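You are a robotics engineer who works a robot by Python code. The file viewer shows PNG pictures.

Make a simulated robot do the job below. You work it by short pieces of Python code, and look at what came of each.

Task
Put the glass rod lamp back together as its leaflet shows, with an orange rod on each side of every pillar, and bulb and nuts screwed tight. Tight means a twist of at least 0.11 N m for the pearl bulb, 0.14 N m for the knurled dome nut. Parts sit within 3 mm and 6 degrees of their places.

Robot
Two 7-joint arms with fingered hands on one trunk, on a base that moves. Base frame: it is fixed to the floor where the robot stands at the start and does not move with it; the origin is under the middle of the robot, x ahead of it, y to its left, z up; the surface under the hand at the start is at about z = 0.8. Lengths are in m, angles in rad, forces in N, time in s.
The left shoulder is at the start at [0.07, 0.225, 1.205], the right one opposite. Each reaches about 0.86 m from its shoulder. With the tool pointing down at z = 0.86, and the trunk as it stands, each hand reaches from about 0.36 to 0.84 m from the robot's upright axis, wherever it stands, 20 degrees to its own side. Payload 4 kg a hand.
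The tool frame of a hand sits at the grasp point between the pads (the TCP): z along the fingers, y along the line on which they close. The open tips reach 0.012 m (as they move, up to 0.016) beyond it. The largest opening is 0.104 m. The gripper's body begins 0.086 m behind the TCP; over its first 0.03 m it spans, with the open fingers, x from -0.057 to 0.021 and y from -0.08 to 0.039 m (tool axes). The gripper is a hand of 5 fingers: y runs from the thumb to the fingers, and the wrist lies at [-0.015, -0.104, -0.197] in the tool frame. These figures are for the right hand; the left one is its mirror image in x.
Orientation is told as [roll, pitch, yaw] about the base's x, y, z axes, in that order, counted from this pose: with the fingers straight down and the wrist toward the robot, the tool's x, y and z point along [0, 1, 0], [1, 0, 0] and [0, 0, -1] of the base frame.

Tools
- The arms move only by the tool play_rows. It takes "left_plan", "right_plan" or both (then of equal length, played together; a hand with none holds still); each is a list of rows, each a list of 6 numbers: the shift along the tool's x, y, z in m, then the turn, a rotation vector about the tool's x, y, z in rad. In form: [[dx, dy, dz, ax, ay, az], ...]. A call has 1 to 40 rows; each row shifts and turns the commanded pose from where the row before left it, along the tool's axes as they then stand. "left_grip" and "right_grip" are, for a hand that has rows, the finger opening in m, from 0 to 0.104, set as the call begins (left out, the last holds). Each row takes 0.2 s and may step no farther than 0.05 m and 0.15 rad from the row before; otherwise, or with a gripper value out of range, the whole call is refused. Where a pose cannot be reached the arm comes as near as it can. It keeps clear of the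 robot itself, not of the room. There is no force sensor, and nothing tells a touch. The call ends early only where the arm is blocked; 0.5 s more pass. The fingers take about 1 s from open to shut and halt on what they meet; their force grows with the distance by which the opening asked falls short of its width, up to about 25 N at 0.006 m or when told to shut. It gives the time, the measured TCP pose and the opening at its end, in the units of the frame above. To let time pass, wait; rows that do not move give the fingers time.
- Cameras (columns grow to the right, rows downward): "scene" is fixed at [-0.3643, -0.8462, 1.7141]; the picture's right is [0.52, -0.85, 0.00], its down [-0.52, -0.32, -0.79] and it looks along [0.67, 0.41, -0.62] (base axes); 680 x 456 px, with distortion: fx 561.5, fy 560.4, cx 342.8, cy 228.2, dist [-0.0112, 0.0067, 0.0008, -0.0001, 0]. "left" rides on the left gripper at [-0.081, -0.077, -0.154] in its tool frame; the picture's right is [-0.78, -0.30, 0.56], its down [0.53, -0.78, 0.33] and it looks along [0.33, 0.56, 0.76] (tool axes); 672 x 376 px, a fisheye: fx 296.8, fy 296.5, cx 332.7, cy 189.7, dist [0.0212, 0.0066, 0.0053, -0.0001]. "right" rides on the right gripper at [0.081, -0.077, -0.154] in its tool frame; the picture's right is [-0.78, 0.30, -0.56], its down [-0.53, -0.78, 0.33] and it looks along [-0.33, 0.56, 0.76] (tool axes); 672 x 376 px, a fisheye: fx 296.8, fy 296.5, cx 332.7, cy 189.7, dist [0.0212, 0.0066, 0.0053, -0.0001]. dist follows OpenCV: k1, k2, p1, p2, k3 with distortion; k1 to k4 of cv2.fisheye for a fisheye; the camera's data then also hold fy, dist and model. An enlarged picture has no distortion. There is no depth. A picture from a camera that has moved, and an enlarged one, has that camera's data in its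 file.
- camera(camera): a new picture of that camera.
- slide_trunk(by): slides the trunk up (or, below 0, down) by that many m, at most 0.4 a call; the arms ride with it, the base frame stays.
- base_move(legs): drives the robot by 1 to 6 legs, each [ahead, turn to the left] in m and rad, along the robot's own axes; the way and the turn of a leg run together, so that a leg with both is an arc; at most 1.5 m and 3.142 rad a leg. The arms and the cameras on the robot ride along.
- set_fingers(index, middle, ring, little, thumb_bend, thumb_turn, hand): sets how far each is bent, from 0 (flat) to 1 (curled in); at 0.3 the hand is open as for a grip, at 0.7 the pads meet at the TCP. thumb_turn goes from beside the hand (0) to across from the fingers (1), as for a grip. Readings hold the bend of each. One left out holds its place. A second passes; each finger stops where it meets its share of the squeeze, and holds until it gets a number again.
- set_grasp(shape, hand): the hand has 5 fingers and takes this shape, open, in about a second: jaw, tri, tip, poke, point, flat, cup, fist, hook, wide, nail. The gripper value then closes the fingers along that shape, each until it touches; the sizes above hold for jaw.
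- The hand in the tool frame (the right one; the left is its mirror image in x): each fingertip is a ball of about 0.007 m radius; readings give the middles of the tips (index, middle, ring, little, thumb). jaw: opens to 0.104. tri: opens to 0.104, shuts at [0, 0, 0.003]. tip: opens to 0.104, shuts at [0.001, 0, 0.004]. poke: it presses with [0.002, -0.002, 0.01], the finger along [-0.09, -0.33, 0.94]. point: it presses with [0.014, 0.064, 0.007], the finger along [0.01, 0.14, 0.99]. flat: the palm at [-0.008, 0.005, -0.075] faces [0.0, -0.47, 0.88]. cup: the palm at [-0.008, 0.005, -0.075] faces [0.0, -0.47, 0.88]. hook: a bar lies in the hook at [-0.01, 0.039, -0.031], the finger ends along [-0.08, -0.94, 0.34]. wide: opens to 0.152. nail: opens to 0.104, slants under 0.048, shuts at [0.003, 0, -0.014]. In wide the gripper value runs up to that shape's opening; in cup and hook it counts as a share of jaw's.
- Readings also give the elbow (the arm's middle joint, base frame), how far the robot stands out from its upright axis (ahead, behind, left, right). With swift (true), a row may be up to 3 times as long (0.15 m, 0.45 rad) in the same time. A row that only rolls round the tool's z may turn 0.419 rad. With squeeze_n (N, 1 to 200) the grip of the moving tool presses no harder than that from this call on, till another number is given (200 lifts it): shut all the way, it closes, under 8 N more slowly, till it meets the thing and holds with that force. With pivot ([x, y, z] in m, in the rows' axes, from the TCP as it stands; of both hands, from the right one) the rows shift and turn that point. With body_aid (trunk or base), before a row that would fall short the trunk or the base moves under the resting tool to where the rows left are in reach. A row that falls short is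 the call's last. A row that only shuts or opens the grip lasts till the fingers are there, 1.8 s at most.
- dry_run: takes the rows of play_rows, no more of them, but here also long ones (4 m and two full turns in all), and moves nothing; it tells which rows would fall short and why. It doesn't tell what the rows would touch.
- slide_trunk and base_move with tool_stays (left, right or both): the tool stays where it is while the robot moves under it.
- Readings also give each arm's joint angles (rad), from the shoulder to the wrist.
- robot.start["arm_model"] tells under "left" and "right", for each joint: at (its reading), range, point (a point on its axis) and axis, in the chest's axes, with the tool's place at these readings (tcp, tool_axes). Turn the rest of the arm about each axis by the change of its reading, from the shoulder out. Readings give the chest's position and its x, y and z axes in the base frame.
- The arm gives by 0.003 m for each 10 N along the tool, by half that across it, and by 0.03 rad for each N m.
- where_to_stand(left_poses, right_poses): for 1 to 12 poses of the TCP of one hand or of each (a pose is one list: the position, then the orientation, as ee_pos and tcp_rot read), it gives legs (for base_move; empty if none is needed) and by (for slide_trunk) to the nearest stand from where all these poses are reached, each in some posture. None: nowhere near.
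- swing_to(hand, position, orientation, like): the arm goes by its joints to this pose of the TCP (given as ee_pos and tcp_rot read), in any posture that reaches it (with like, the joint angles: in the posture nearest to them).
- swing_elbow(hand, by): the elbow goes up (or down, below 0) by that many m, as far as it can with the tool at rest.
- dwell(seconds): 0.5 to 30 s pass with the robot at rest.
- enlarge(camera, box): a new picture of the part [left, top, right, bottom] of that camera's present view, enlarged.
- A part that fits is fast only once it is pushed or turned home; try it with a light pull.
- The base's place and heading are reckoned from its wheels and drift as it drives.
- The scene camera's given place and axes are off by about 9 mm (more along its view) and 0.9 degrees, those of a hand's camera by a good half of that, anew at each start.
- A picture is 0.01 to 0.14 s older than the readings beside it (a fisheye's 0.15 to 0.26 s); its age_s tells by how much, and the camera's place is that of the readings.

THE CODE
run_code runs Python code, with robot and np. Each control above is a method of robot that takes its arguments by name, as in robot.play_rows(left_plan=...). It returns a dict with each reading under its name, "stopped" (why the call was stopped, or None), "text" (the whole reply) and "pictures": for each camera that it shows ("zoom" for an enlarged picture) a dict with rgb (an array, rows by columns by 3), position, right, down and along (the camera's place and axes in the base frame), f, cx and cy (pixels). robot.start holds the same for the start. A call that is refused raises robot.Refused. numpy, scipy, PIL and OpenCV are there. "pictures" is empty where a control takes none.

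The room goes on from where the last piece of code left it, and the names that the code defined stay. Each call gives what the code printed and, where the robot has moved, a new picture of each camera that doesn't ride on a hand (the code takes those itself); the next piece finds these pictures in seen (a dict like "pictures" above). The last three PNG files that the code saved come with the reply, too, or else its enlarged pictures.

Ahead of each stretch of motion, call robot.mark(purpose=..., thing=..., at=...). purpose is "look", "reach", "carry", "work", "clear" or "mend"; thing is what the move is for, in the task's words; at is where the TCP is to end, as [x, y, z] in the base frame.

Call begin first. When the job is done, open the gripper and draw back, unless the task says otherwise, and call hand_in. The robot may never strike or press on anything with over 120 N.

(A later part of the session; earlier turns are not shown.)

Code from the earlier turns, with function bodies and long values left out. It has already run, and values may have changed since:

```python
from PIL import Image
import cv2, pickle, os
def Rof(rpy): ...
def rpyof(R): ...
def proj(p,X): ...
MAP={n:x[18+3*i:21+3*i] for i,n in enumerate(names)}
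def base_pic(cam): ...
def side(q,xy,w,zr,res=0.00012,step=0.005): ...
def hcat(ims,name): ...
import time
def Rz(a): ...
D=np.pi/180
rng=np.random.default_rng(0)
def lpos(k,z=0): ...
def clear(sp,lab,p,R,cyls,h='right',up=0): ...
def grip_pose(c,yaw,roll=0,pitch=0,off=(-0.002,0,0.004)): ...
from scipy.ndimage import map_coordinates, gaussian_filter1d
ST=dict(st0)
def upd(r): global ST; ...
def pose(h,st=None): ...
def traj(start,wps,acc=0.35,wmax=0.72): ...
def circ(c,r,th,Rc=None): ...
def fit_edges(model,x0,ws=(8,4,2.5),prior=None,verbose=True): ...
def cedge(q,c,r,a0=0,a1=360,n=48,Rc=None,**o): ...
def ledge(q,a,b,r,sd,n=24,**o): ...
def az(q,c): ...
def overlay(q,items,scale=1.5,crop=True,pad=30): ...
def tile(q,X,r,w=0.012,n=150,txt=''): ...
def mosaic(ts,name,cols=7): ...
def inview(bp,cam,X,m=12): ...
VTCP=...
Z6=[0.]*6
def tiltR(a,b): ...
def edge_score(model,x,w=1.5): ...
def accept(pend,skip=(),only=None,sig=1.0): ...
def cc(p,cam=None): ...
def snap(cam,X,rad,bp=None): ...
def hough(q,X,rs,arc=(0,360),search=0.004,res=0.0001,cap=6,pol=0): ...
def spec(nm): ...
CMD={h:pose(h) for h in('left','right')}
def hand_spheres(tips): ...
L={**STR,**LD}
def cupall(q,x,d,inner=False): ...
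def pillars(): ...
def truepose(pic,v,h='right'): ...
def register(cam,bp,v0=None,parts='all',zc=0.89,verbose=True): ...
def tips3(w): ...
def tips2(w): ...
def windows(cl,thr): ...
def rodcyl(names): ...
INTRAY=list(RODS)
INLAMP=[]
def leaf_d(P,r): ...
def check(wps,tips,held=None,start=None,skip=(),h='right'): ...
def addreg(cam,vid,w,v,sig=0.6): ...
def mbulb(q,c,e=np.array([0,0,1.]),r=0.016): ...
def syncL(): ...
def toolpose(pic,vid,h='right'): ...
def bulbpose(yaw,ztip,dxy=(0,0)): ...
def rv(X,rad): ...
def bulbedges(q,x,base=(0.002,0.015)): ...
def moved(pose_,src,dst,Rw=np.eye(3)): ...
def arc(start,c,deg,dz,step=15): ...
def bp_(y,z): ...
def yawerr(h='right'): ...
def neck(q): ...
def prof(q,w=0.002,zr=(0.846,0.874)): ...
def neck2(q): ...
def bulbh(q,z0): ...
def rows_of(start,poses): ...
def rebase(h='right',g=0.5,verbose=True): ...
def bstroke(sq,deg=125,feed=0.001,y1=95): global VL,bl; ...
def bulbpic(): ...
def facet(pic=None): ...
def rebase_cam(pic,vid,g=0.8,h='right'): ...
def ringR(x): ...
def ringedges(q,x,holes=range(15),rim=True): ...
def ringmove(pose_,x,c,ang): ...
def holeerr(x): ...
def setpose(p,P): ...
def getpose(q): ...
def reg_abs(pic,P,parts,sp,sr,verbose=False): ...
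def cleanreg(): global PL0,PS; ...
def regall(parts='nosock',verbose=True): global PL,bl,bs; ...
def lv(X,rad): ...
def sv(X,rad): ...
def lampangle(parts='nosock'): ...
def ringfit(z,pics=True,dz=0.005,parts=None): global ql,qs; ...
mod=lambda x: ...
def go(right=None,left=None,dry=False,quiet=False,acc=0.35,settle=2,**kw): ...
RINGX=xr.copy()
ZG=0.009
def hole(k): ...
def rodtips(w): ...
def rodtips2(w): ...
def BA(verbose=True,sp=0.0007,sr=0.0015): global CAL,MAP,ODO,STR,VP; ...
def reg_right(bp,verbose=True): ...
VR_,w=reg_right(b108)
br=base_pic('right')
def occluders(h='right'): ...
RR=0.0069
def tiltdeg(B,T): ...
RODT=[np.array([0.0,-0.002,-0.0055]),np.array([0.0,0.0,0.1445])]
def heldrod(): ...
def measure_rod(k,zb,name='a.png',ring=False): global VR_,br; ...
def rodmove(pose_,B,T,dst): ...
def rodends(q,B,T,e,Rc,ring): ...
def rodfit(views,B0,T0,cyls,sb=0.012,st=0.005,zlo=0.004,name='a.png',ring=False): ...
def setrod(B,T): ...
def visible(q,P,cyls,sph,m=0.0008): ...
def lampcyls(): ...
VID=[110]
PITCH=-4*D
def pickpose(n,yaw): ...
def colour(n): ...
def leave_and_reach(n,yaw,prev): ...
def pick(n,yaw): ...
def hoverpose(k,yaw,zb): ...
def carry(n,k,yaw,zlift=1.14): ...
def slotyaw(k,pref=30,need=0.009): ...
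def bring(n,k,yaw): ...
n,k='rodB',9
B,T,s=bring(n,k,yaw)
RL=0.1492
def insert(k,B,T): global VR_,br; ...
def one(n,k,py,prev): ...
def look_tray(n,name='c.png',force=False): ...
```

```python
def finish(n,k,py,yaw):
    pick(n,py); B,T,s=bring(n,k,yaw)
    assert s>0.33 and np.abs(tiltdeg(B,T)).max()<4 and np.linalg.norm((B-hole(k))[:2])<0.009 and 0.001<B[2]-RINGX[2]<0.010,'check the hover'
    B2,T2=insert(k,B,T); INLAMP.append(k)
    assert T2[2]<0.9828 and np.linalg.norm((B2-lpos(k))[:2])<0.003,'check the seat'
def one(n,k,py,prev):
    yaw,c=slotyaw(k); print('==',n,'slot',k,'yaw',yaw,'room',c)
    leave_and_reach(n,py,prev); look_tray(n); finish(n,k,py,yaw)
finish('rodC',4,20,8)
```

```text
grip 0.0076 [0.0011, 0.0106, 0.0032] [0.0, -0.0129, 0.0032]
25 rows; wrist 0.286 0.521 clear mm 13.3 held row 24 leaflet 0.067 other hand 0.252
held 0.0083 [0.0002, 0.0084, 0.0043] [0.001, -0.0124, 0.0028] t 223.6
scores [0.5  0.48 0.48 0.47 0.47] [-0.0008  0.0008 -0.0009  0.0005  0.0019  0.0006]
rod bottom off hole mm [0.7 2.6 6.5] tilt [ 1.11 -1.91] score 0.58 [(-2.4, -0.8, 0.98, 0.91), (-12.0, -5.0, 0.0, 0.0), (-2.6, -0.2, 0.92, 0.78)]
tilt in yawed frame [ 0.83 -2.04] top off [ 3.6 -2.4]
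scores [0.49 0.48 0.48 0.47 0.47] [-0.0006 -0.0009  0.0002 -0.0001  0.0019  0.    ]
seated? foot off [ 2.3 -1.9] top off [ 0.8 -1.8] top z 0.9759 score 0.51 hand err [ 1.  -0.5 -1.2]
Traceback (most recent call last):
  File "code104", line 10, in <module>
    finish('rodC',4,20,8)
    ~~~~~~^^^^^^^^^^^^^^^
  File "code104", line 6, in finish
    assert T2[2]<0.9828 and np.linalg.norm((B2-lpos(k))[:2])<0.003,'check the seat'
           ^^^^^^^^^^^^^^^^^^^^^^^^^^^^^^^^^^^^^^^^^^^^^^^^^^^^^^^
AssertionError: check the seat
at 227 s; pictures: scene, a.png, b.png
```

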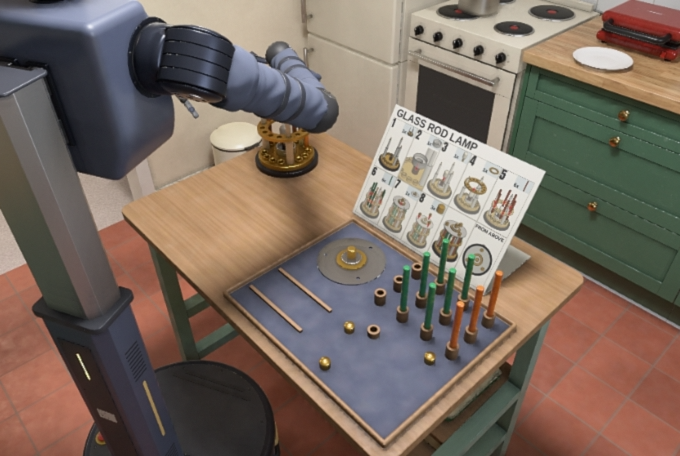

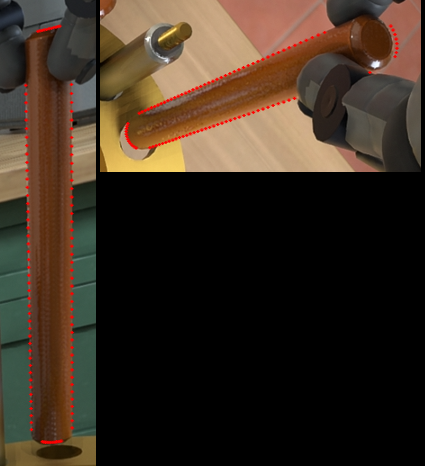

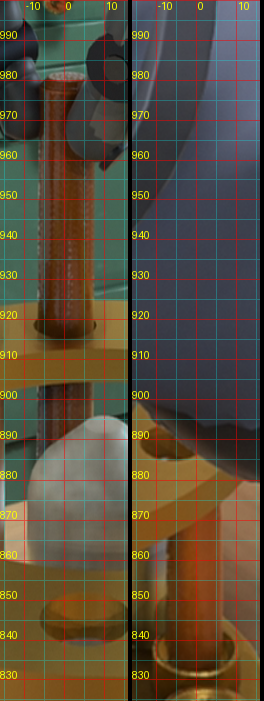

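```python
def rodfit(views,B0,T0,cyls,sb=0.012,st=0.005,zlo=0.004,name='a.png',ring=False):
    hp,ap=occluders(); hp=hp.copy(); hp[:,3]-=0.001; B0=np.array(B0);T0=np.array(T0); rows=[];rhs=[];rhsT=[];info=[]
    if ring: zlo=0.016
    ts=np.arange(zlo,RL-0.014,0.002)/RL
    for q in views:
        sph=hp if q.get('cam')=='right' else np.r_[hp,ap]
        d=np.r_[(B0+T0)[:2]/2-q['position'][:2],0]; d/=np.linalg.norm(d); ex=np.cross(d,[0,0,1.]); res=0.0001; ss=np.arange(-0.022,0.022,res)
        C=B0+ts[:,None]*(T0-B0); P=(C[:,None]+ss[None,:,None]*ex).reshape(-1,3); uv=proj(q,P)
        im=np.stack([map_coordinates(q['rgb'][...,k].astype('float32'),[uv[:,1],uv[:,0]],order=1,mode='nearest') for k in range(3)],-1).reshape(len(ts),len(ss),3)
        sg=max(2,0.9*np.linalg.norm(B0-q['position'])/q['f']/res); G=np.linalg.norm(gaussian_filter1d(im,sg,axis=1,order=1),axis=2)*sg; G=G/(G+4)
        vis=visible(q,(C[:,None]+ss[None,::10,None]*ex).reshape(-1,3),cyls,sph).reshape(len(ts),-1); G=np.where(np.repeat(vis,10,1)[:,:len(ss)],G,0.25)
        k=int(RR/res); Gs=np.roll(G,k,1)+np.roll(G,-k,1); aa=np.arange(-sb,sb,0.0002); bb=np.arange(-st,st,0.0002); idx=np.round((aa[:,None,None]*(1-ts)+bb[None,:,None]*ts+0.022)/res).astype(int)
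        sc=Gs[np.arange(len(ts)),idx].mean(2); i,j=np.unravel_index(sc.argmax(),sc.shape); fv=vis[:,[15,29]].mean(); wq=fv*max(sc.max()-np.median(sc),0)
        rows.append(ex[:2]*wq); rhs.append(aa[i]*wq); rhsT.append(bb[j]*wq); info.append((q.get('cam'),round(aa[i]*1000,1),round(bb[j]*1000,1),round(float(fv),2),round(float(sc.max()-np.median(sc)),2)))
    Am=np.r_[np.array(rows),np.eye(2)*0.05]; db=np.linalg.lstsq(Am,np.r_[rhs,0,0],rcond=None)[0]; dt=np.linalg.lstsq(Am,np.r_[rhsT,0,0],rcond=None)[0]; weak=np.linalg.svd(Am)[2][1]
    x0=np.r_[B0[:2]+db,T0[:2]+dt,B0[2]]
    def ends(x): B=np.array([x[0],x[1],x[4]]); return B,np.r_[x[2:4],x[4]+np.sqrt(RL**2-np.sum((x[2:4]-x[:2])**2))]
    def raw(x):
        B,T=ends(x); e=(T-B)/RL; Rc=tiltR(-e[1],e[0]); o=[]
        for q in views:
            o+=[ledge(q,B+e*zlo,T-e*0.008,RR,sd,30) for sd in(1,-1)]+rodends(q,B,T,e,Rc,ring)
            if q.get('cam')=='right': a=az(q,T); o+=[cedge(q,T,0.0051,a-170,a+170,20,Rc=Rc)]
        return o
    masks=[visible(q,P,cyls,hp if q.get('cam')=='right' else np.r_[hp,ap],0.0 if len(P)<30 else 0.0015) for q,P,Pn,o in raw(x0)]
    mod=lambda x:[(q,P[m],Pn[m],o) for (q,P,Pn,o),m in zip(raw(x),masks) if m.sum()>=3]
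    best=[]
    for it in range(14):
        xs=x0+(np.r_[weak*rng.normal()*0.002,weak*rng.normal()*0.0015,rng.normal()*0.0012] if it else 0)
        x=fit_edges(mod,xs,(6,3,2),prior=lambda y:(y-x0)/0.004,verbose=False); best.append((edge_score(mod,x),x))
    s,x=max(best,key=lambda b:b[0]); B,T=ends(x)
    if name: hcat([overlay(q,mod(x),0.9 if q.get('cam')!='scene' else 1.4,pad=25) for q in views if any(m[0] is q for m in mod(x))],name)
    return B,T,s,info
INLAMP.remove(4); k=4; M=np.r_[lpos(k)[:2],0.91]; views=[lv(M,0.09),sv(M,0.09),rv(M+[0,0,0.04],0.06)]; t0=time.time()
B2,T2,s,info=rodfit(views,lpos(k,0.831),lpos(k,0.831+RL),lampcyls(),sb=0.006,st=0.004,ring=True); INLAMP.append(4)
print(np.round((B2-lpos(k))[:2]*1000,1),np.round((T2-lpos(k))[:2]*1000,1),T2[2],s,time.time()-t0,ST['right_elbow'])
```

```text
[-0.8  0.5] [-0.  -0.7] 0.9790925591241421 0.5344581542434426 3.126577138900757 [0.4973, -0.2316, 1.164]
at 227 s; pictures: a.png
```

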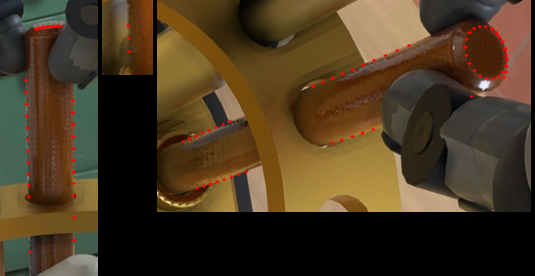

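```python
one('rodJ',11,40,'orange rod')
```

```text
== rodJ slot 11 yaw -28 room 9.6
25 rows; wrist 0.303 0.57 clear mm 5.1 f0 row 0 leaflet 0.115 other hand 0.212
seen [('rodD', [-1.9, 1.2]), ('rodE', [-1.9, 1.5]), ('rodF', [-1.8, 2.3]), ('rodG', [-1.6, 0.9]), ('rodH', [-1.7, 1.8]), ('rodJ', [-1.4, 1.3]), ('lidh1', [-4.4, 2.0]), ('lidh2', [-3.6, 2.8]), ('lidh3', [-3.4, 1.7]), ('knob', [-3.9, 1.6])]
true-cmd [-0.7  0.7 -0.4] [ 1.1 -1.2 -4.9]
grip 0.0069 [0.0002, 0.0101, 0.0039] [0.0003, -0.0137, 0.0031]
31 rows; wrist 0.259 0.575 clear mm 13.1 held row 30 leaflet 0.137 other hand 0.15
held 0.0068 [0.0019, 0.01, 0.0035] [0.0011, -0.0131, 0.0032] t 245.9
scores [0.43 0.41 0.39 0.39 0.39] [-0.0014  0.0011 -0.0007 -0.0005 -0.0003  0.0002]
rod bottom off hole mm [0.1 2.9 4.1] tilt [-0.61 -1.23] score 0.43 [(-2.2, 1.6, 0.99, 0.77), (-2.2, -0.4, 0.93, 0.84), (0.2, 1.6, 0.92, 0.79)]
tilt in yawed frame [ 0.04 -1.37] top off [-1.5 -0.3]
scores [0.33 0.32 0.32 0.32 0.31] [-0.0006  0.0005 -0.0006  0.0006  0.0015 -0.0002]
seated? foot off [ 1.  -1.2] top off [ 0.7 -0.1] top z 0.9801 score 0.54 hand err [-1.5  1.3 -1.9]
at 249 s; pictures: scene, c.png, a.png, b.png
```

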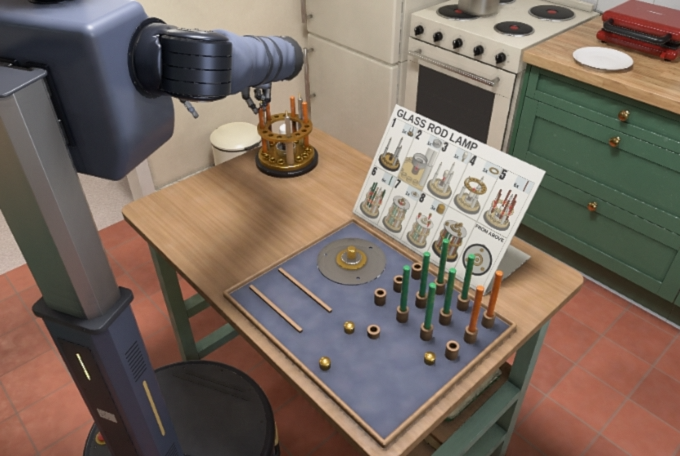

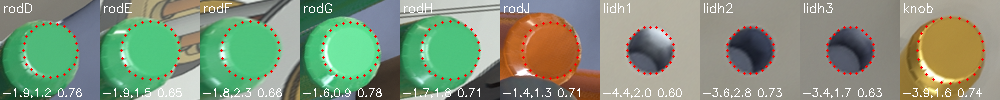

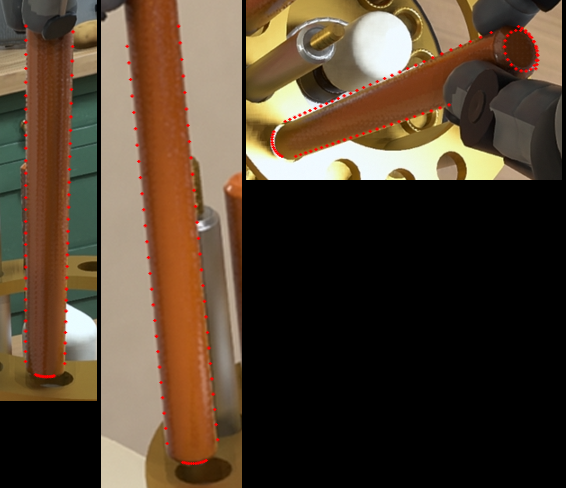

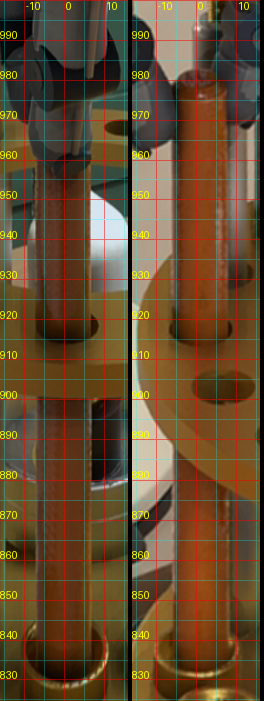

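```python
def pick(n,yaw):
    pk,Rk=pickpose(n,yaw); go(right=[(pk,Rk,0.06)],settle=0,quiet=True)
    upd(robot.play_rows(right_plan=[Z6],right_grip=0.0,squeeze_n=8)); f=ST['right_fingertips']; print('grip',ST['right_gripper_width'],f[0],f[4])
    assert 0.004<ST['right_gripper_width']<0.015
    R=CMD['right'][1]; e=R.T@Rz(yaw*D)@np.array([0.4*D,-1.4*D,1.]); RODT[0]=np.array([0,-0.002,0.0035])+e*ZG; RODT[1]=RODT[0]-e*RL
one('rodK',1,35,'orange rod')
```

```text
== rodK slot 1 yaw 30 room 9.4
25 rows; wrist 0.278 0.584 clear mm 2.3 th row 0 leaflet 0.139 other hand 0.115
seen [('rodD', [1.1, 1.4]), ('rodE', [1.8, 1.5]), ('rodF', [2.0, 1.0]), ('rodG', [0.9, 0.8]), ('rodH', [1.5, 0.8]), ('rodI', [1.8, 0.4]), ('rodK', [0.9, 0.2]), ('lidh1', [0.9, 0.5]), ('lidh2', [1.2, 0.5]), ('lidh3', [0.7, 0.6]), ('knob', [1.0, 0.4])]
true-cmd [-1.1  1.  -0.2] [ 0.1 -2.9 -1.5]
grip 0.0089 [0.0008, 0.01, 0.0038] [0.0007, -0.0141, 0.0035]
29 rows; wrist 0.309 0.588 clear mm 13.3 held row 26 leaflet 0.125 other hand 0.255
29 rows; right hand would fall short: row 27, 28, 29 (row 27: joint 1, 2 at its end (1 is at the shoulder); short by 0.02 m and 0.0 rad; another posture of the arm reaches the last pose; with body_aid the robot looks for a place from which the rows are in reach)
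Traceback (most recent call last):
  File "code107", line 7, in <module>
    one('rodK',1,35,'orange rod')
    ~~~^^^^^^^^^^^^^^^^^^^^^^^^^^
  File "code104", line 9, in one
    leave_and_reach(n,py,prev); look_tray(n); finish(n,k,py,yaw)
                                              ~~~~~~^^^^^^^^^^^^
  File "code104", line 3, in finish
    pick(n,py); B,T,s=bring(n,k,yaw)
                      ~~~~~^^^^^^^^^
  File "code100", line 44, in bring
    wr=carry(n,k,yaw); dw,cl=check(wr,ST['right_fingertips'],heldrod(),skip=[n]); assert go(right=wr,dry=True,quiet=True) and cl>0.004
                                                                                         ^^^^^^^^^^^^^^^^^^^^^^^^^^^^^^^^^^^^^^^^^^^^^
AssertionError
at 258 s; pictures: scene, c.png
```

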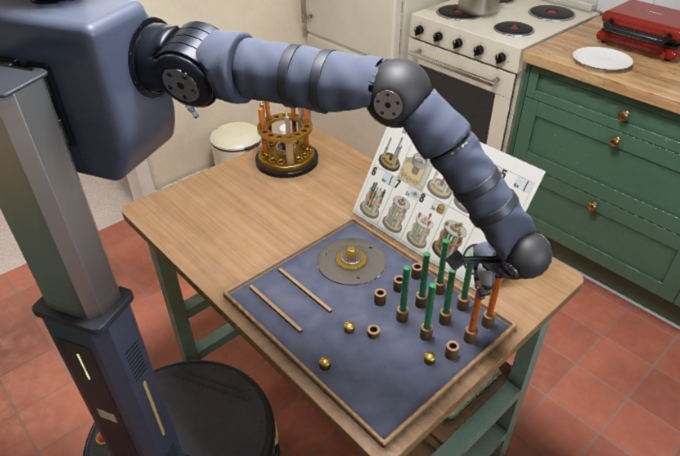

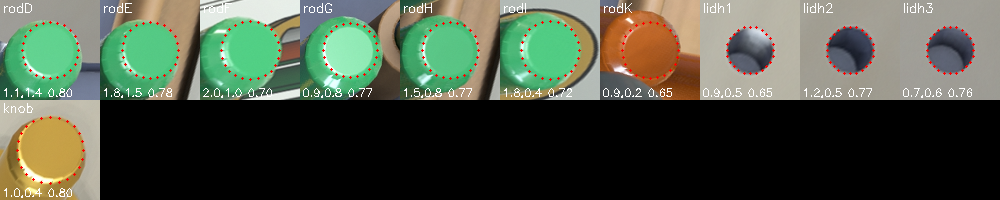

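```python
print(ST['right_joint angles'],ST['right_elbow'])
def carry(n,k,yaw,zlift=1.14,ym=None,mid=(0.60,-0.25,1.15)):
    p,R=CMD['right']; ph,Rh=hoverpose(k,yaw,RINGX[2]+0.006); y0=rpyof(R)[2]/D
    Rm=Rof([0,PITCH,(max((y0+yaw)/2,10) if ym is None else ym)*D])
    return [(p+[0,0,0.035],R,0.08,0),(np.r_[p[:2],zlift],R,0.22,0.04),(np.array(mid),Rm,0.23,0.2),(np.r_[ph[:2],1.168],Rh,0.23,0.03),(ph,Rh,0.12)]
for yaw,ym,mid in((30,None,(0.6,-0.25,1.15)),(50,None,(0.6,-0.25,1.15)),(50,55,(0.55,-0.25,1.15)),(60,60,(0.55,-0.25,1.15)),(30,15,(0.62,-0.25,1.15)),(30,45,(0.55,-0.25,1.15))):
    wr=carry('rodK',1,yaw,ym=ym,mid=mid); wr2=wr+[(wr[-1][0]-[0,0,0.095],wr[-1][1],0.2)]; print(yaw,ym,mid,end=' '); r=robot.dry_run(right_plan=rows_of(CMD['right'],traj(CMD['right'],wr2))[:40]); print(r['text'][:150].split('\n')[0])
print([k for k in r.keys()])
Image.new('RGB',(8,8)).save('c.png')
```

```text
[0.246, 1.658, -1.883, 0.93, 0.763, 1.206, 0.668] [0.2882, -0.5171, 1.3596]
30 None (0.6, -0.25, 1.15) right hand would fall short: row 27, 28, 29, 30, 31, 32 (row 27: joint 1, 2 at its end (1 is at the shoulder); short by 0.025 m and 0.0 rad; another p
50 None (0.6, -0.25, 1.15) right hand would fall short: row 22, 23, 25, 27, 29, 31 (row 22: joint 2, 7 at its end (1 is at the shoulder); short by 0.023 m and 0.017 rad; another
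50 55 (0.55, -0.25, 1.15) right hand would fall short: row 23, 24, 26, 28, 30 (row 23: joint 2, 7 at its end (1 is at the shoulder); short by 0.044 m and 0.017 rad; another pos
60 60 (0.55, -0.25, 1.15) every row is in reach
30 15 (0.62, -0.25, 1.15) every row is in reach
30 45 (0.55, -0.25, 1.15) right hand would fall short: row 27, 28, 29, 30, 31, 32 (row 27: joint 1, 2 at its end (1 is at the shoulder); short by 0.025 m and 0.0 rad; another p
['stopped', 'text', 'right hand would fall short', 'right fingertips at the last pose, as now bent (base frame)', 'pictures']
at 258 s; pictures: scene, c.png
```

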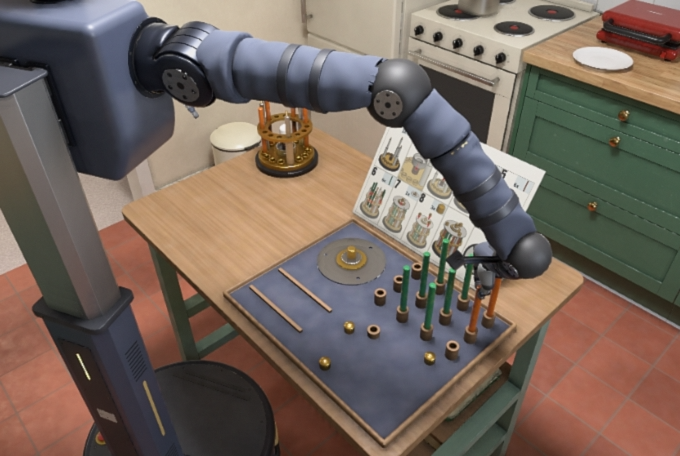

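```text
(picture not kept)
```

```python
import inspect
print(slotyaw(1), slotyaw(14))
for yaw,ym,mid in [(30,15,(0.62,-0.25,1.15)),(30,20,(0.62,-0.25,1.15)),(30,25,(0.62,-0.25,1.15)),(30,15,(0.60,-0.25,1.15)),(60,60,(0.55,-0.25,1.15)),(40,35,(0.55,-0.25,1.15))]:
    wr=carry('rodK',1,yaw,ym=ym,mid=mid); w2=wr+[(wr[-1][0]-[0,0,0.095],wr[-1][1],0.2)]
    rows=rows_of(CMD['right'],traj(CMD['right'],w2,0.35))
    r=robot.dry_run(right_plan=rows[:40]); print(yaw,ym,mid,len(rows),r['text'][:600])
```

```text
(30, np.float64(9.4)) (48, np.float64(9.1))
30 15 (0.62, -0.25, 1.15) 32 every row is in reach
right fingertips at the last pose, as now bent (base frame): [[0.755, 0.018, 0.969], [0.744, 0.002, 1.023], [0.749, -0.014, 1.031], [0.753, -0.023, 1.038], [0.735, 0.005, 0.968]]
30 20 (0.62, -0.25, 1.15) 32 right hand would fall short: row 27, 28, 29, 30, 31, 32 (row 27: joint 1, 2 at its end (1 is at the shoulder); short by 0.025 m and 0.0 rad; another posture of the arm reaches the last pose; with body_aid the robot looks for a place from which the rows are in reach)
right fingertips at the last pose, as now bent (base frame): [[0.755, 0.019, 0.969], [0.744, 0.002, 1.023], [0.748, -0.013, 1.031], [0.753, -0.023, 1.038], [0.735, 0.006, 0.968]]
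30 25 (0.62, -0.25, 1.15) 32 right hand would fall short: row 27, 28, 29, 30, 31, 32 (row 27: joint 1, 2 at its end (1 is at the shoulder); short by 0.025 m and 0.0 rad; another posture of the arm reaches the last pose; with body_aid the robot looks for a place from which the rows are in reach)
right fingertips at the last pose, as now bent (base frame): [[0.755, 0.019, 0.969], [0.744, 0.002, 1.023], [0.748, -0.013, 1.031], [0.753, -0.023, 1.038], [0.735, 0.006, 0.968]]
30 15 (0.6, -0.25, 1.15) 32 every row is in reach
right fingertips at the last pose, as now bent (base frame): [[0.755, 0.018, 0.968], [0.744, 0.002, 1.023], [0.748, -0.014, 1.031], [0.753, -0.023, 1.038], [0.735, 0.005, 0.968]]
60 60 (0.55, -0.25, 1.15) 32 every row is in reach
right fingertips at the last pose, as now bent (base frame): [[0.75, 0.023, 0.969], [0.749, 0.003, 1.023], [0.76, -0.008, 1.031], [0.77, -0.014, 1.038], [0.739, 0.001, 0.968]]
40 35 (0.55, -0.25, 1.15) 32 right hand would fall short: row 27, 28, 29, 30, 31, 32 (row 27: joint 1, 2 at its end (1 is at the shoulder); short by 0.011 m and 0.0 rad; another posture of the arm reaches the last pose; with body_aid the robot looks for a place from which the rows are in reach)
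right fingertips at the last pose, as now bent (base frame): [[0.754, 0.02, 0.969], [0.745, 0.002, 1.023], [0.753, -0.013, 1.031], [0.759, -0.021, 1.038], [0.736, 0.004, 0.968]]
at 258 s; pictures: scene
```

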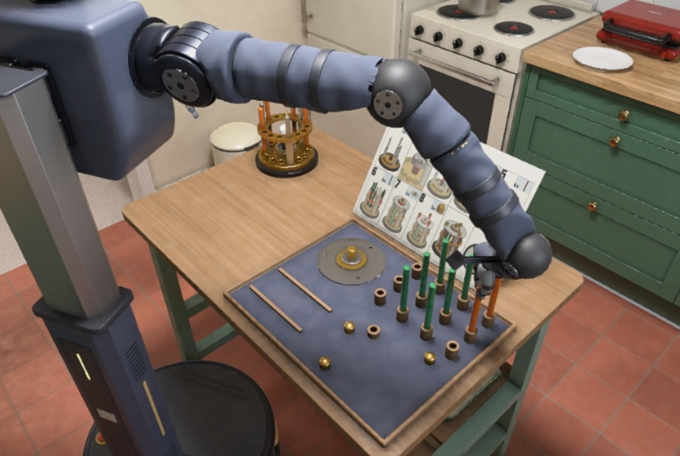

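```python
def plancarry(n,k,yaw):
    for ym,mid in [(None,(0.60,-0.25,1.15)),(15,(0.60,-0.25,1.15)),(15,(0.62,-0.25,1.15)),(10,(0.63,-0.25,1.15)),(yaw,(0.60,-0.25,1.15)),(yaw+10,(0.57,-0.25,1.15)),(60,(0.55,-0.25,1.15)),(0,(0.63,-0.25,1.15))]:
        wr=carry(n,k,yaw,ym=ym,mid=mid); w2=wr+[(wr[-1][0]-[0,0,0.095],wr[-1][1],0.2)]
        rows=rows_of(CMD['right'],traj(CMD['right'],w2,0.35)); r=robot.dry_run(right_plan=rows[:40])
        if 'every row is in reach' in r['text']: print('carry via',ym,mid); return wr
    raise RuntimeError('no carry in reach')
def bring(n,k,yaw):
    wr=plancarry(n,k,yaw); dw,cl=check(wr,ST['right_fingertips'],heldrod(),skip=[n]); assert go(right=wr,dry=True,quiet=True) and cl>0.004
    robot.mark(purpose='carry',thing=colour(n),at=[float(a) for a in lpos(k,0.975)])
    go(right=wr,quiet=True); INTRAY.remove(n); f=ST['right_fingertips']; print('held',ST['right_gripper_width'],f[0],f[4],'t',ST['clock'],'q',np.round(ST['right_joint angles'],2))
    B,T,s,w=measure_rod(k,0); p,R=CMD['right']; e=Rz(-yaw*D)@(T-B)/RL; print('tilt in yawed frame',np.round(e[:2]/D,2),'top off',np.round((T-hole(k))[:2]*1000,1)); return B,T,s
B,T,s=bring('rodK',1,30)
```

```text
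carry via 15 (0.6, -0.25, 1.15)
29 rows; wrist 0.285 0.588 clear mm 13.3 held row 26 leaflet 0.125 other hand 0.255
held 0.006 [0.0009, 0.0102, 0.0049] [-0.0001, -0.0132, 0.0034] t 265.8 q [ 0.8   0.52 -0.78  1.72  0.58 -1.3   0.46]
scores [0.46 0.45 0.45 0.45 0.45] [-0.0005  0.0004 -0.0013  0.0007  0.0012 -0.0011]
rod bottom off hole mm [ 0.3 -1.6  3.8] tilt [0.02 0.87] score 0.5 [(1.0, -1.0, 0.8, 0.57), (-12.0, -5.0, 0.0, 0.0), (1.2, -0.8, 0.86, 0.51)]
tilt in yawed frame [0.46 0.74] top off [0.3 0.7]
at 266 s; pictures: scene, a.png
```

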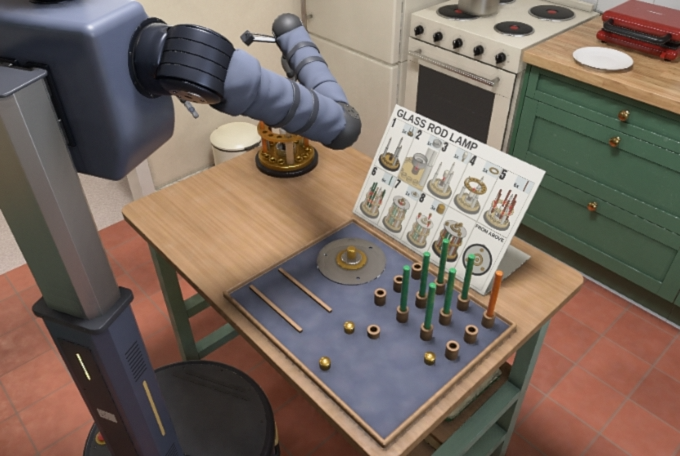

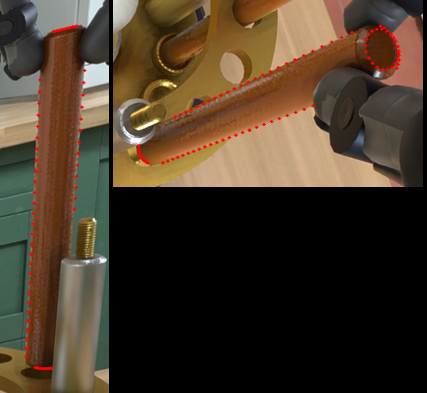

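```python
B2,T2=insert(1,B,T); INLAMP.append(1); print(ST['clock'])
```

```text
scores [0.47 0.46 0.45 0.45 0.45] [ 0.0001  0.001  -0.0006 -0.0003 -0.0005  0.    ]
code105:18: RuntimeWarning: invalid value encountered in sqrt
  def ends(x): B=np.array([x[0],x[1],x[4]]); return B,np.r_[x[2:4],x[4]+np.sqrt(RL**2-np.sum((x[2:4]-x[:2])**2))]
seated? foot off [ 0.8 -0.2] top off [-0.   0.9] top z 0.981 score 0.58 hand err [ 0.6  0.1 -1.6]
268.7
at 269 s; pictures: scene, b.png
```

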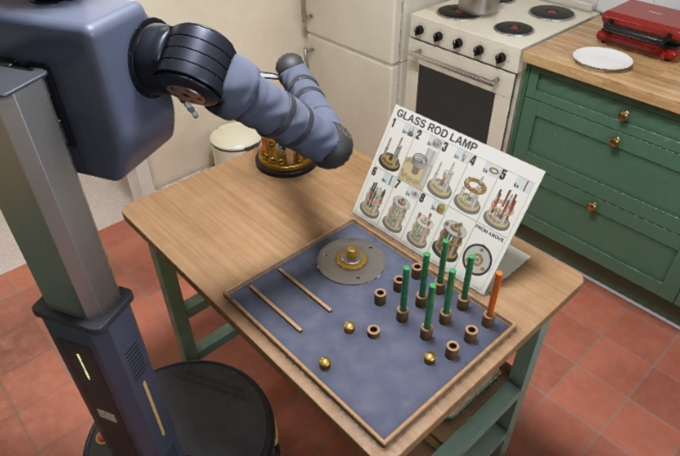

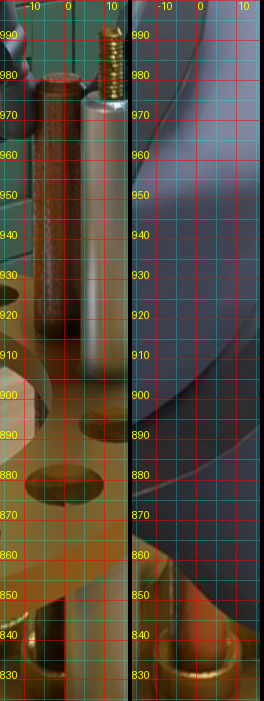

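```python
yaw,c=slotyaw(14); print(yaw,c)
leave_and_reach('rodL',40,'orange rod'); look_tray('rodL'); print(np.round(ST['right_joint angles'],2))
```

```text
48 9.1
23 rows; wrist 0.327 0.617 clear mm 4.0 th row 0 leaflet 0.123 other hand 0.241
seen [('rodD', [1.0, -0.7]), ('rodE', [1.0, -0.6]), ('rodF', [0.9, -0.9]), ('rodG', [0.7, -0.5]), ('rodH', [0.8, -0.4]), ('rodI', [0.9, -0.3]), ('rodL', [-0.1, -0.3]), ('lidh1', [1.3, -1.8]), ('lidh2', [1.2, -1.3]), ('lidh3', [1.2, -1.2]), ('knob', [1.3, -1.7])]
true-cmd [-0.1 -0.7 -1.5] [ 0.3 -2.8  0.4]
[-0.05  1.59 -1.37  0.68  0.5   1.3   0.87]
at 276 s; pictures: scene, c.png
```

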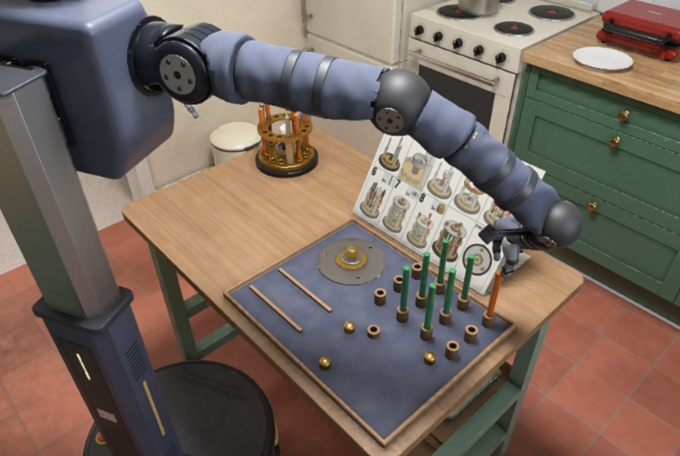

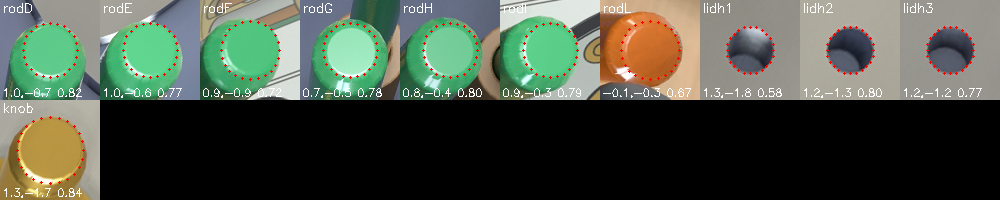

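```python
pk,Rk=pickpose('rodL',40); assert go(right=[(pk,Rk,0.06)],dry=True)
pick('rodL',40); print(np.round(ST['right_joint angles'],2))
B,T,s=bring('rodL',14,yaw)
```

```text
3 rows; every row is in reach
grip 0.0096 [0.0012, 0.0105, 0.0038] [-0.0003, -0.0129, 0.0033]
[-0.04  1.51 -1.36  0.6   0.47  1.3   0.88]
carry via None (0.6, -0.25, 1.15)
29 rows; wrist 0.33 0.623 clear mm 11.6 held row 28 leaflet 0.091 other hand 0.214
29 rows; right hand would fall short: row 27, 28, 29 (row 27: joint 1, 2 at its end (1 is at the shoulder); short by 0.025 m and 0.0 rad; another posture of the arm reaches the last pose; with body_aid the robot looks for a place from which the rows are in reach)
Traceback (most recent call last):
  File "code114", line 3, in <module>
    B,T,s=bring('rodL',14,yaw)
          ~~~~~^^^^^^^^^^^^^^^
  File "code111", line 8, in bring
    wr=plancarry(n,k,yaw); dw,cl=check(wr,ST['right_fingertips'],heldrod(),skip=[n]); assert go(right=wr,dry=True,quiet=True) and cl>0.004
                                                                                             ^^^^^^^^^^^^^^^^^^^^^^^^^^^^^^^^^^^^^^^^^^^^^
AssertionError
at 278 s; pictures: scene
```

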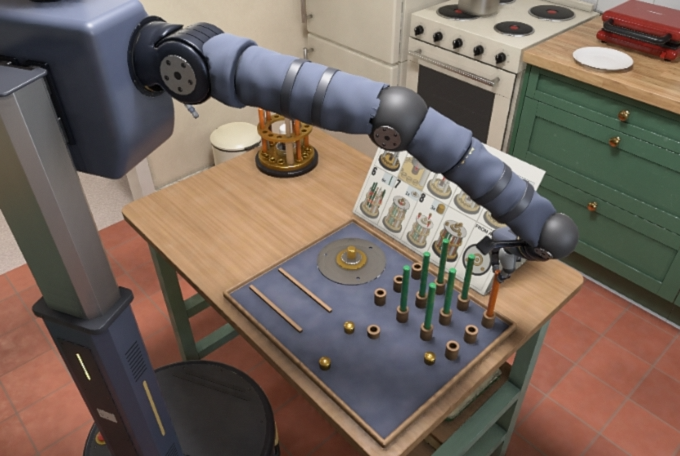

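```python
def dryok(w):
    rows=rows_of(CMD['right'],traj(CMD['right'],w,0.35)); r=robot.dry_run(right_plan=rows[:40]); return 'every row is in reach' in r['text']
for mid in [(0.56,-0.25,1.15),(0.60,-0.25,1.15),(0.63,-0.25,1.15)]:
    o=[]
    for ym in [-5,5,15,25,35,44,55,65]:
        wr=carry('rodL',14,yaw,ym=ym,mid=mid); w2=wr+[(wr[-1][0]-[0,0,0.095],wr[-1][1],0.2)]
        o.append((ym,int(dryok(wr)),int(dryok(w2))))
    print(mid,o)
```

```text
(0.56, -0.25, 1.15) [(-5, 1, 1), (5, 1, 1), (15, 1, 1), (25, 0, 0), (35, 0, 0), (44, 1, 1), (55, 0, 0), (65, 0, 0)]
(0.6, -0.25, 1.15) [(-5, 1, 1), (5, 1, 1), (15, 0, 1), (25, 0, 0), (35, 0, 0), (44, 0, 1), (55, 0, 0), (65, 1, 1)]
(0.63, -0.25, 1.15) [(-5, 1, 1), (5, 1, 1), (15, 0, 0), (25, 0, 0), (35, 1, 1), (44, 0, 0), (55, 0, 0), (65, 1, 1)]
at 278 s; pictures: scene
```

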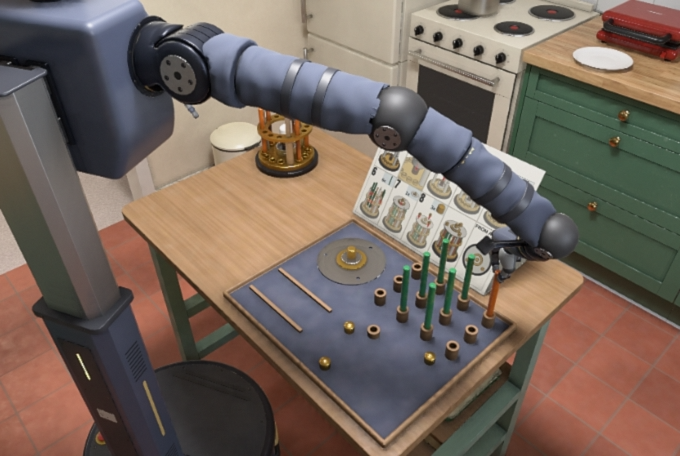

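```python
def plancarry(n,k,yaw):
    flipped=ST['right_joint angles'][5]>0
    opts=[(5,(0.60,-0.25,1.15)),(5,(0.56,-0.25,1.15)),(-5,(0.60,-0.25,1.15))]
    if not flipped: opts=[(None,(0.60,-0.25,1.15)),(15,(0.60,-0.25,1.15))]+opts
    for ym,mid in opts:
        wr=carry(n,k,yaw,ym=ym,mid=mid); w2=wr+[(wr[-1][0]-[0,0,0.095],wr[-1][1],0.2)]
        if dryok(wr) and dryok(w2): print('carry via',ym,mid); return wr
    raise RuntimeError('no carry in reach')
B,T,s=bring('rodL',14,yaw)
```

```text
carry via 5 (0.6, -0.25, 1.15)
29 rows; wrist 0.278 0.623 clear mm 11.6 held row 28 leaflet 0.091 other hand 0.214
right: 31 rows, at [0.7094 0.0519 1.066 ] [-1.4 -4.4 48.2] err mm [ 2.2  4.1 -2.3] fk [ 2.   3.  -0.7] mrad [-0.1 -0.6  3.3] w 0.0096 q [ 0.82  0.52 -0.83  1.74  0.77 -1.22  0.22] t 284.5
held 0.0096 [0.0012, 0.0105, 0.0038] [0.001, -0.0112, 0.0031] t 284.5 q [ 0.82  0.52 -0.83  1.74  0.77 -1.22  0.22]
scores [0.46 0.46 0.46 0.46 0.46] [ 0.0017  0.0005 -0.0016 -0.0013  0.0007 -0.0003]
rod bottom off hole mm [5.4 5.7 3.4] tilt [-1.   -0.44] score 0.51 [(-7.6, -5.0, 0.99, 0.76), (-10.2, 3.6, 0.0, 0.01), (-5.6, -4.2, 0.93, 0.72)]
tilt in yawed frame [-0.99  0.45] top off [2.9 4.6]
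at 285 s; pictures: scene, a.png
```

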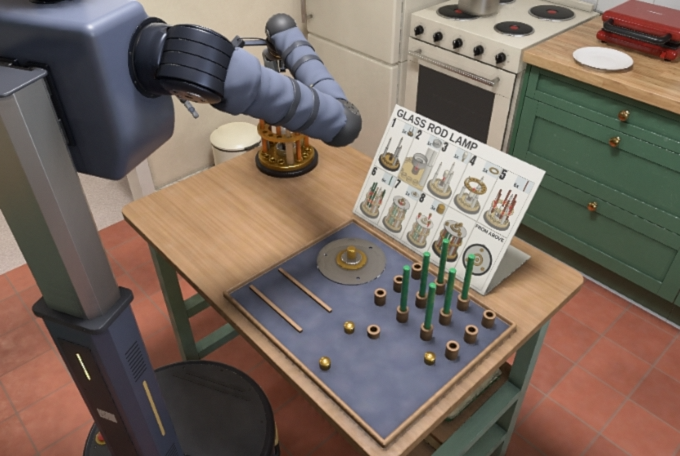

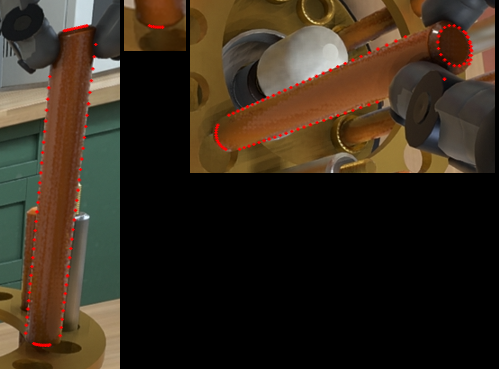

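```python
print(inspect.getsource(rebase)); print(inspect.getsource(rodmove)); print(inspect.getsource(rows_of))
rebase(g=0.8)
B2,T2=insert(14,B,T); INLAMP.append(14); print(ST['clock'])
```

```text
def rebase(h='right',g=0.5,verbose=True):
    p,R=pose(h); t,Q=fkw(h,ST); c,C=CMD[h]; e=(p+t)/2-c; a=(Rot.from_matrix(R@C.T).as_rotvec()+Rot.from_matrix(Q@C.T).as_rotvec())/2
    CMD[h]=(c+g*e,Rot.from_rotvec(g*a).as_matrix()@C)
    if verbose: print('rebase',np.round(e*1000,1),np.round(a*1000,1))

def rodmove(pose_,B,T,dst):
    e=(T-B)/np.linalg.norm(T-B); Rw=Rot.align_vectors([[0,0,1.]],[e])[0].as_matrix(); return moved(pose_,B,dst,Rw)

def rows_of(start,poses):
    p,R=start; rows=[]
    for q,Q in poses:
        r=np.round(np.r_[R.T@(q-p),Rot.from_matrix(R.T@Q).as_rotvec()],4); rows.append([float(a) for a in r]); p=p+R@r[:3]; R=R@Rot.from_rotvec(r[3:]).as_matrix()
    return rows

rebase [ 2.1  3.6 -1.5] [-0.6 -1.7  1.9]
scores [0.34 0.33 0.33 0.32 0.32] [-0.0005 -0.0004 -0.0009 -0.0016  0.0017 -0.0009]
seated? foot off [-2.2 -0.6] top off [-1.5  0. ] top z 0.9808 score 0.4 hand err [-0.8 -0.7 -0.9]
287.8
at 288 s; pictures: scene, b.png
```

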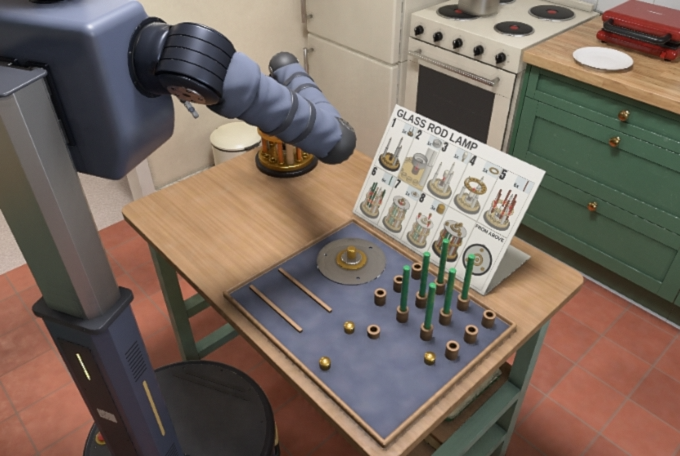

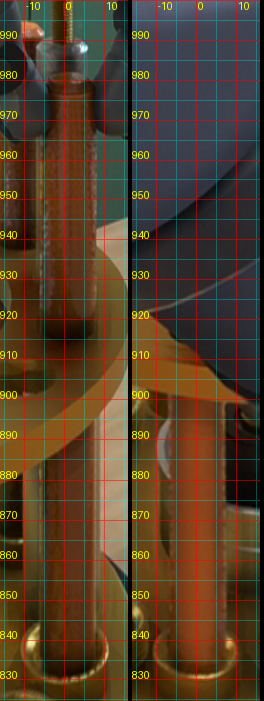

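```python
def slotroom(k,present,w=0.026):
    sp,lab=hand_spheres(rodtips2(w)); cy=pillars()+[(lpos(j),0.007,0.83,0.981) for j in present]
    return [(y,round(clear(sp,lab,*grip_pose(lpos(k,L['zpl']+RL-ZG),y*D,0,PITCH,off=(0,-0.002,0.0035)),cy,up=1)[0]*1000,1)) for y in range(-60,111,10)]
O=[1,4,6,9,11,14]
for k,pr in [(7,[]),(8,[7]),(8,[]),(7,[8]),(3,[]),(2,[3]),(2,[]),(3,[2]),(12,[]),(13,[12])]:
    print(k,pr,' '.join(f'{y}:{c:.0f}' for y,c in slotroom(k,O+pr)))
for n in INTRAY: print(n,np.round(MAP[n],3))
for n in INTRAY:
    sp,lab=hand_spheres(rodtips2(0.026)); cy=rodcyl([m for m in INTRAY if m!=n])
    print(n,' '.join(f'{y}:{clear(sp,lab,*pickpose(n,y),cy,up=1)[0]*1000:.0f}' for y in range(-20,71,10)))
```

```text
7 [] -60:-10 -50:-6 -40:-2 -30:2 -20:6 -10:10 0:13 10:16 20:18 30:16 40:13 50:10 60:7 70:4 80:-0 90:-4 100:-8 110:-9
8 [7] -60:-7 -50:-11 -40:-12 -30:-9 -20:-9 -10:-9 0:-7 10:-3 20:2 30:5 40:9 50:12 60:14 70:11 80:8 90:5 100:2 110:-3
8 [] -60:3 -50:-1 -40:-5 -30:-9 -20:-9 -10:-9 0:-7 10:-3 20:2 30:5 40:9 50:12 60:15 70:17 80:18 90:14 100:11 110:7
7 [8] -60:-10 -50:-9 -40:-9 -30:-9 -20:-5 -10:-1 0:3 10:7 20:10 30:13 40:13 50:10 60:7 70:4 80:-0 90:-4 100:-8 110:-9
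3 [] -60:15 -50:17 -40:18 -30:14 -20:11 -10:7 0:4 10:-1 20:-5 30:-9 40:-12 50:-9 60:-5 70:-1 80:3 90:7 100:9 110:9
2 [3] -60:7 -50:4 -40:-0 -30:-4 -20:-8 -10:-9 0:-9 10:-11 20:-12 30:-8 40:-3 50:0 60:4 70:8 80:12 90:15 100:15 110:12
2 [] -60:7 -50:4 -40:-0 -30:-4 -20:-8 -10:-9 0:-9 10:-8 20:-4 30:1 40:5 50:8 60:11 70:14 80:17 90:18 100:15 110:12
3 [2] -60:14 -50:11 -40:8 -30:5 -20:2 -10:-3 0:-7 10:-9 20:-9 30:-9 40:-12 50:-9 60:-5 70:-1 80:3 90:7 100:9 110:9
12 [] -60:11 -50:14 -40:17 -30:18 -20:15 -10:12 0:8 10:4 20:0 30:-4 40:-8 50:-12 60:-10 70:-6 80:-2 90:2 100:6 110:10
13 [12] -60:-5 -50:-1 -40:3 -30:7 -20:9 -10:9 0:12 10:13 20:10 30:6 40:2 50:-2 60:-7 70:-11 80:-12 90:-9 100:-9 110:-9
rodD [ 0.379 -0.518  0.957]
rodE [ 0.437 -0.533  0.957]
rodF [ 0.495 -0.549  0.957]
rodG [ 0.362 -0.581  0.957]
rodH [ 0.42  -0.597  0.957]
rodI [ 0.478 -0.613  0.957]
rodD -20:15 -10:15 0:17 10:20 20:24 30:27 40:27 50:24 60:22 70:21
rodE -20:15 -10:15 0:16 10:18 20:21 30:26 40:27 50:24 60:22 70:21
rodF -20:15 -10:15 0:16 10:18 20:21 30:26 40:28 50:24 60:22 70:21
rodG -20:16 -10:16 0:17 10:20 20:24 30:27 40:27 50:23 60:21 70:21
rodH -20:15 -10:15 0:16 10:18 20:22 30:26 40:27 50:23 60:21 70:21
rodI -20:15 -10:15 0:16 10:18 20:21 30:26 40:27 50:23 60:21 70:21
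at 288 s; pictures: none, as the robot has not moved
```

```python
one('rodF',7,35,'orange rod'); print(ST['clock'])
```

```text
== rodF slot 7 yaw 30 room 15.8
21 rows; wrist 0.333 0.505 clear mm 5.7 th row 0 leaflet 0.126 other hand 0.194
seen [('rodD', [0.3, 0.8]), ('rodE', [0.6, 1.1]), ('rodF', [0.9, 1.2]), ('rodI', [0.3, 1.0]), ('lidh1', [0.5, 1.7]), ('lidh2', [0.7, 1.7]), ('lidh3', [0.4, 1.5]), ('knob', [0.6, 1.7])]
true-cmd [-2.8 -3.   1.9] [-1.1  3.3 -3.7]
grip 0.0103 [0.0012, 0.0093, 0.0033] [0.0, -0.0146, 0.0034]
carry via 5 (0.6, -0.25, 1.15)
28 rows; wrist 0.282 0.552 clear mm 11.9 held row 27 leaflet 0.073 other hand 0.183
held 0.0089 [0.0012, 0.0093, 0.0033] [0.0012, -0.0142, 0.0035] t 303.5 q [ 1.05  0.22 -0.92  1.18  0.58 -1.14  0.42]
scores [0.47 0.47 0.45 0.45 0.45] [-0.0004  0.001  -0.0011 -0.0008  0.0028  0.0014]
rod bottom off hole mm [0.6 1.4 5.2] tilt [ 1.34 -0.07] score 0.42 [(-2.0, -3.0, 0.84, 0.57), (-12.0, -5.0, 0.0, 0.0), (-1.6, -2.4, 0.92, 0.69)]
tilt in yawed frame [ 1.13 -0.73] top off [4.1 1.2]
scores [0.38 0.36 0.35 0.34 0.22] [ 0.0015  0.0013 -0.0015 -0.0022  0.0056 -0.0009]
seated? foot off [ 1.8 -1.4] top off [-2.1 -0.5] top z 0.9813 score 0.61 hand err [ 1.3  1.4 -0.4]
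306.6
at 307 s; pictures: scene, c.png, a.png, b.png
```

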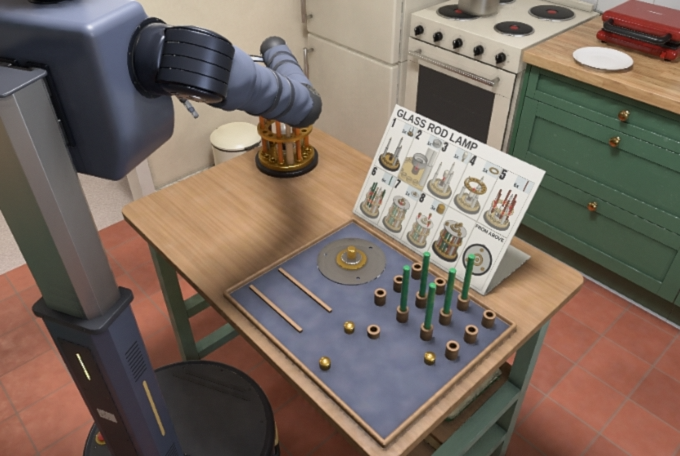

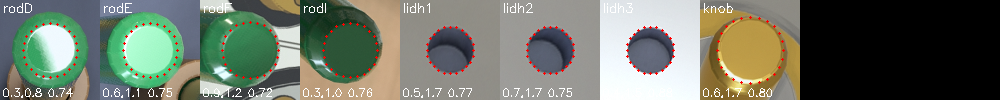

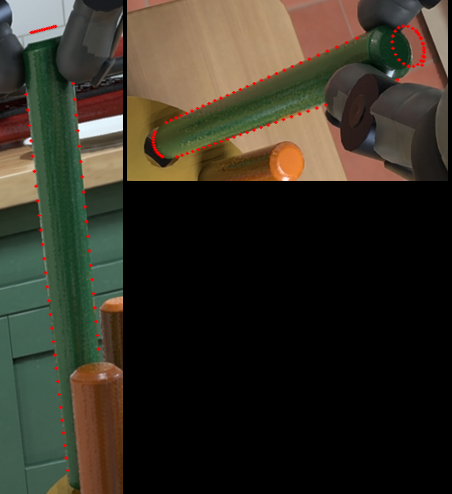

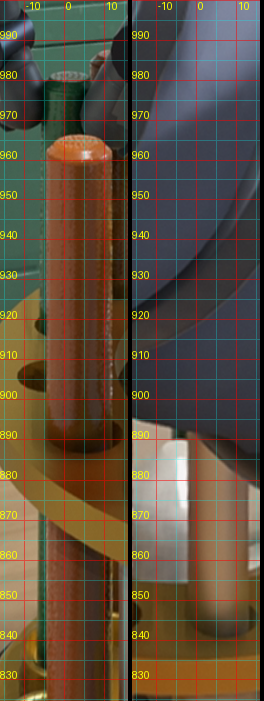

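```python
q=lv(lpos(7,0.975),0.03); a=side(q,lpos(7),0.02,(0.955,1.0),0.0001)
b=base_pic('right'); p=snap('right',lpos(7,0.9),0.09,b)
im=cv2.resize(p['rgb'],None,fx=450/p['rgb'].shape[0],fy=450/p['rgb'].shape[0])
hcat([a,im],'a.png'); print(ST['right_fingertips'], pose('right')[0])
```

```text
[[0.0012, 0.0093, 0.0033], [-0.0084, -0.004, -0.0538], [-0.0252, -0.0052, -0.0622], [-0.0359, -0.0066, -0.0674], [-0.0017, -0.0134, 0.0031]] [0.816  0.1106 0.9754]
at 307 s; pictures: a.png
```

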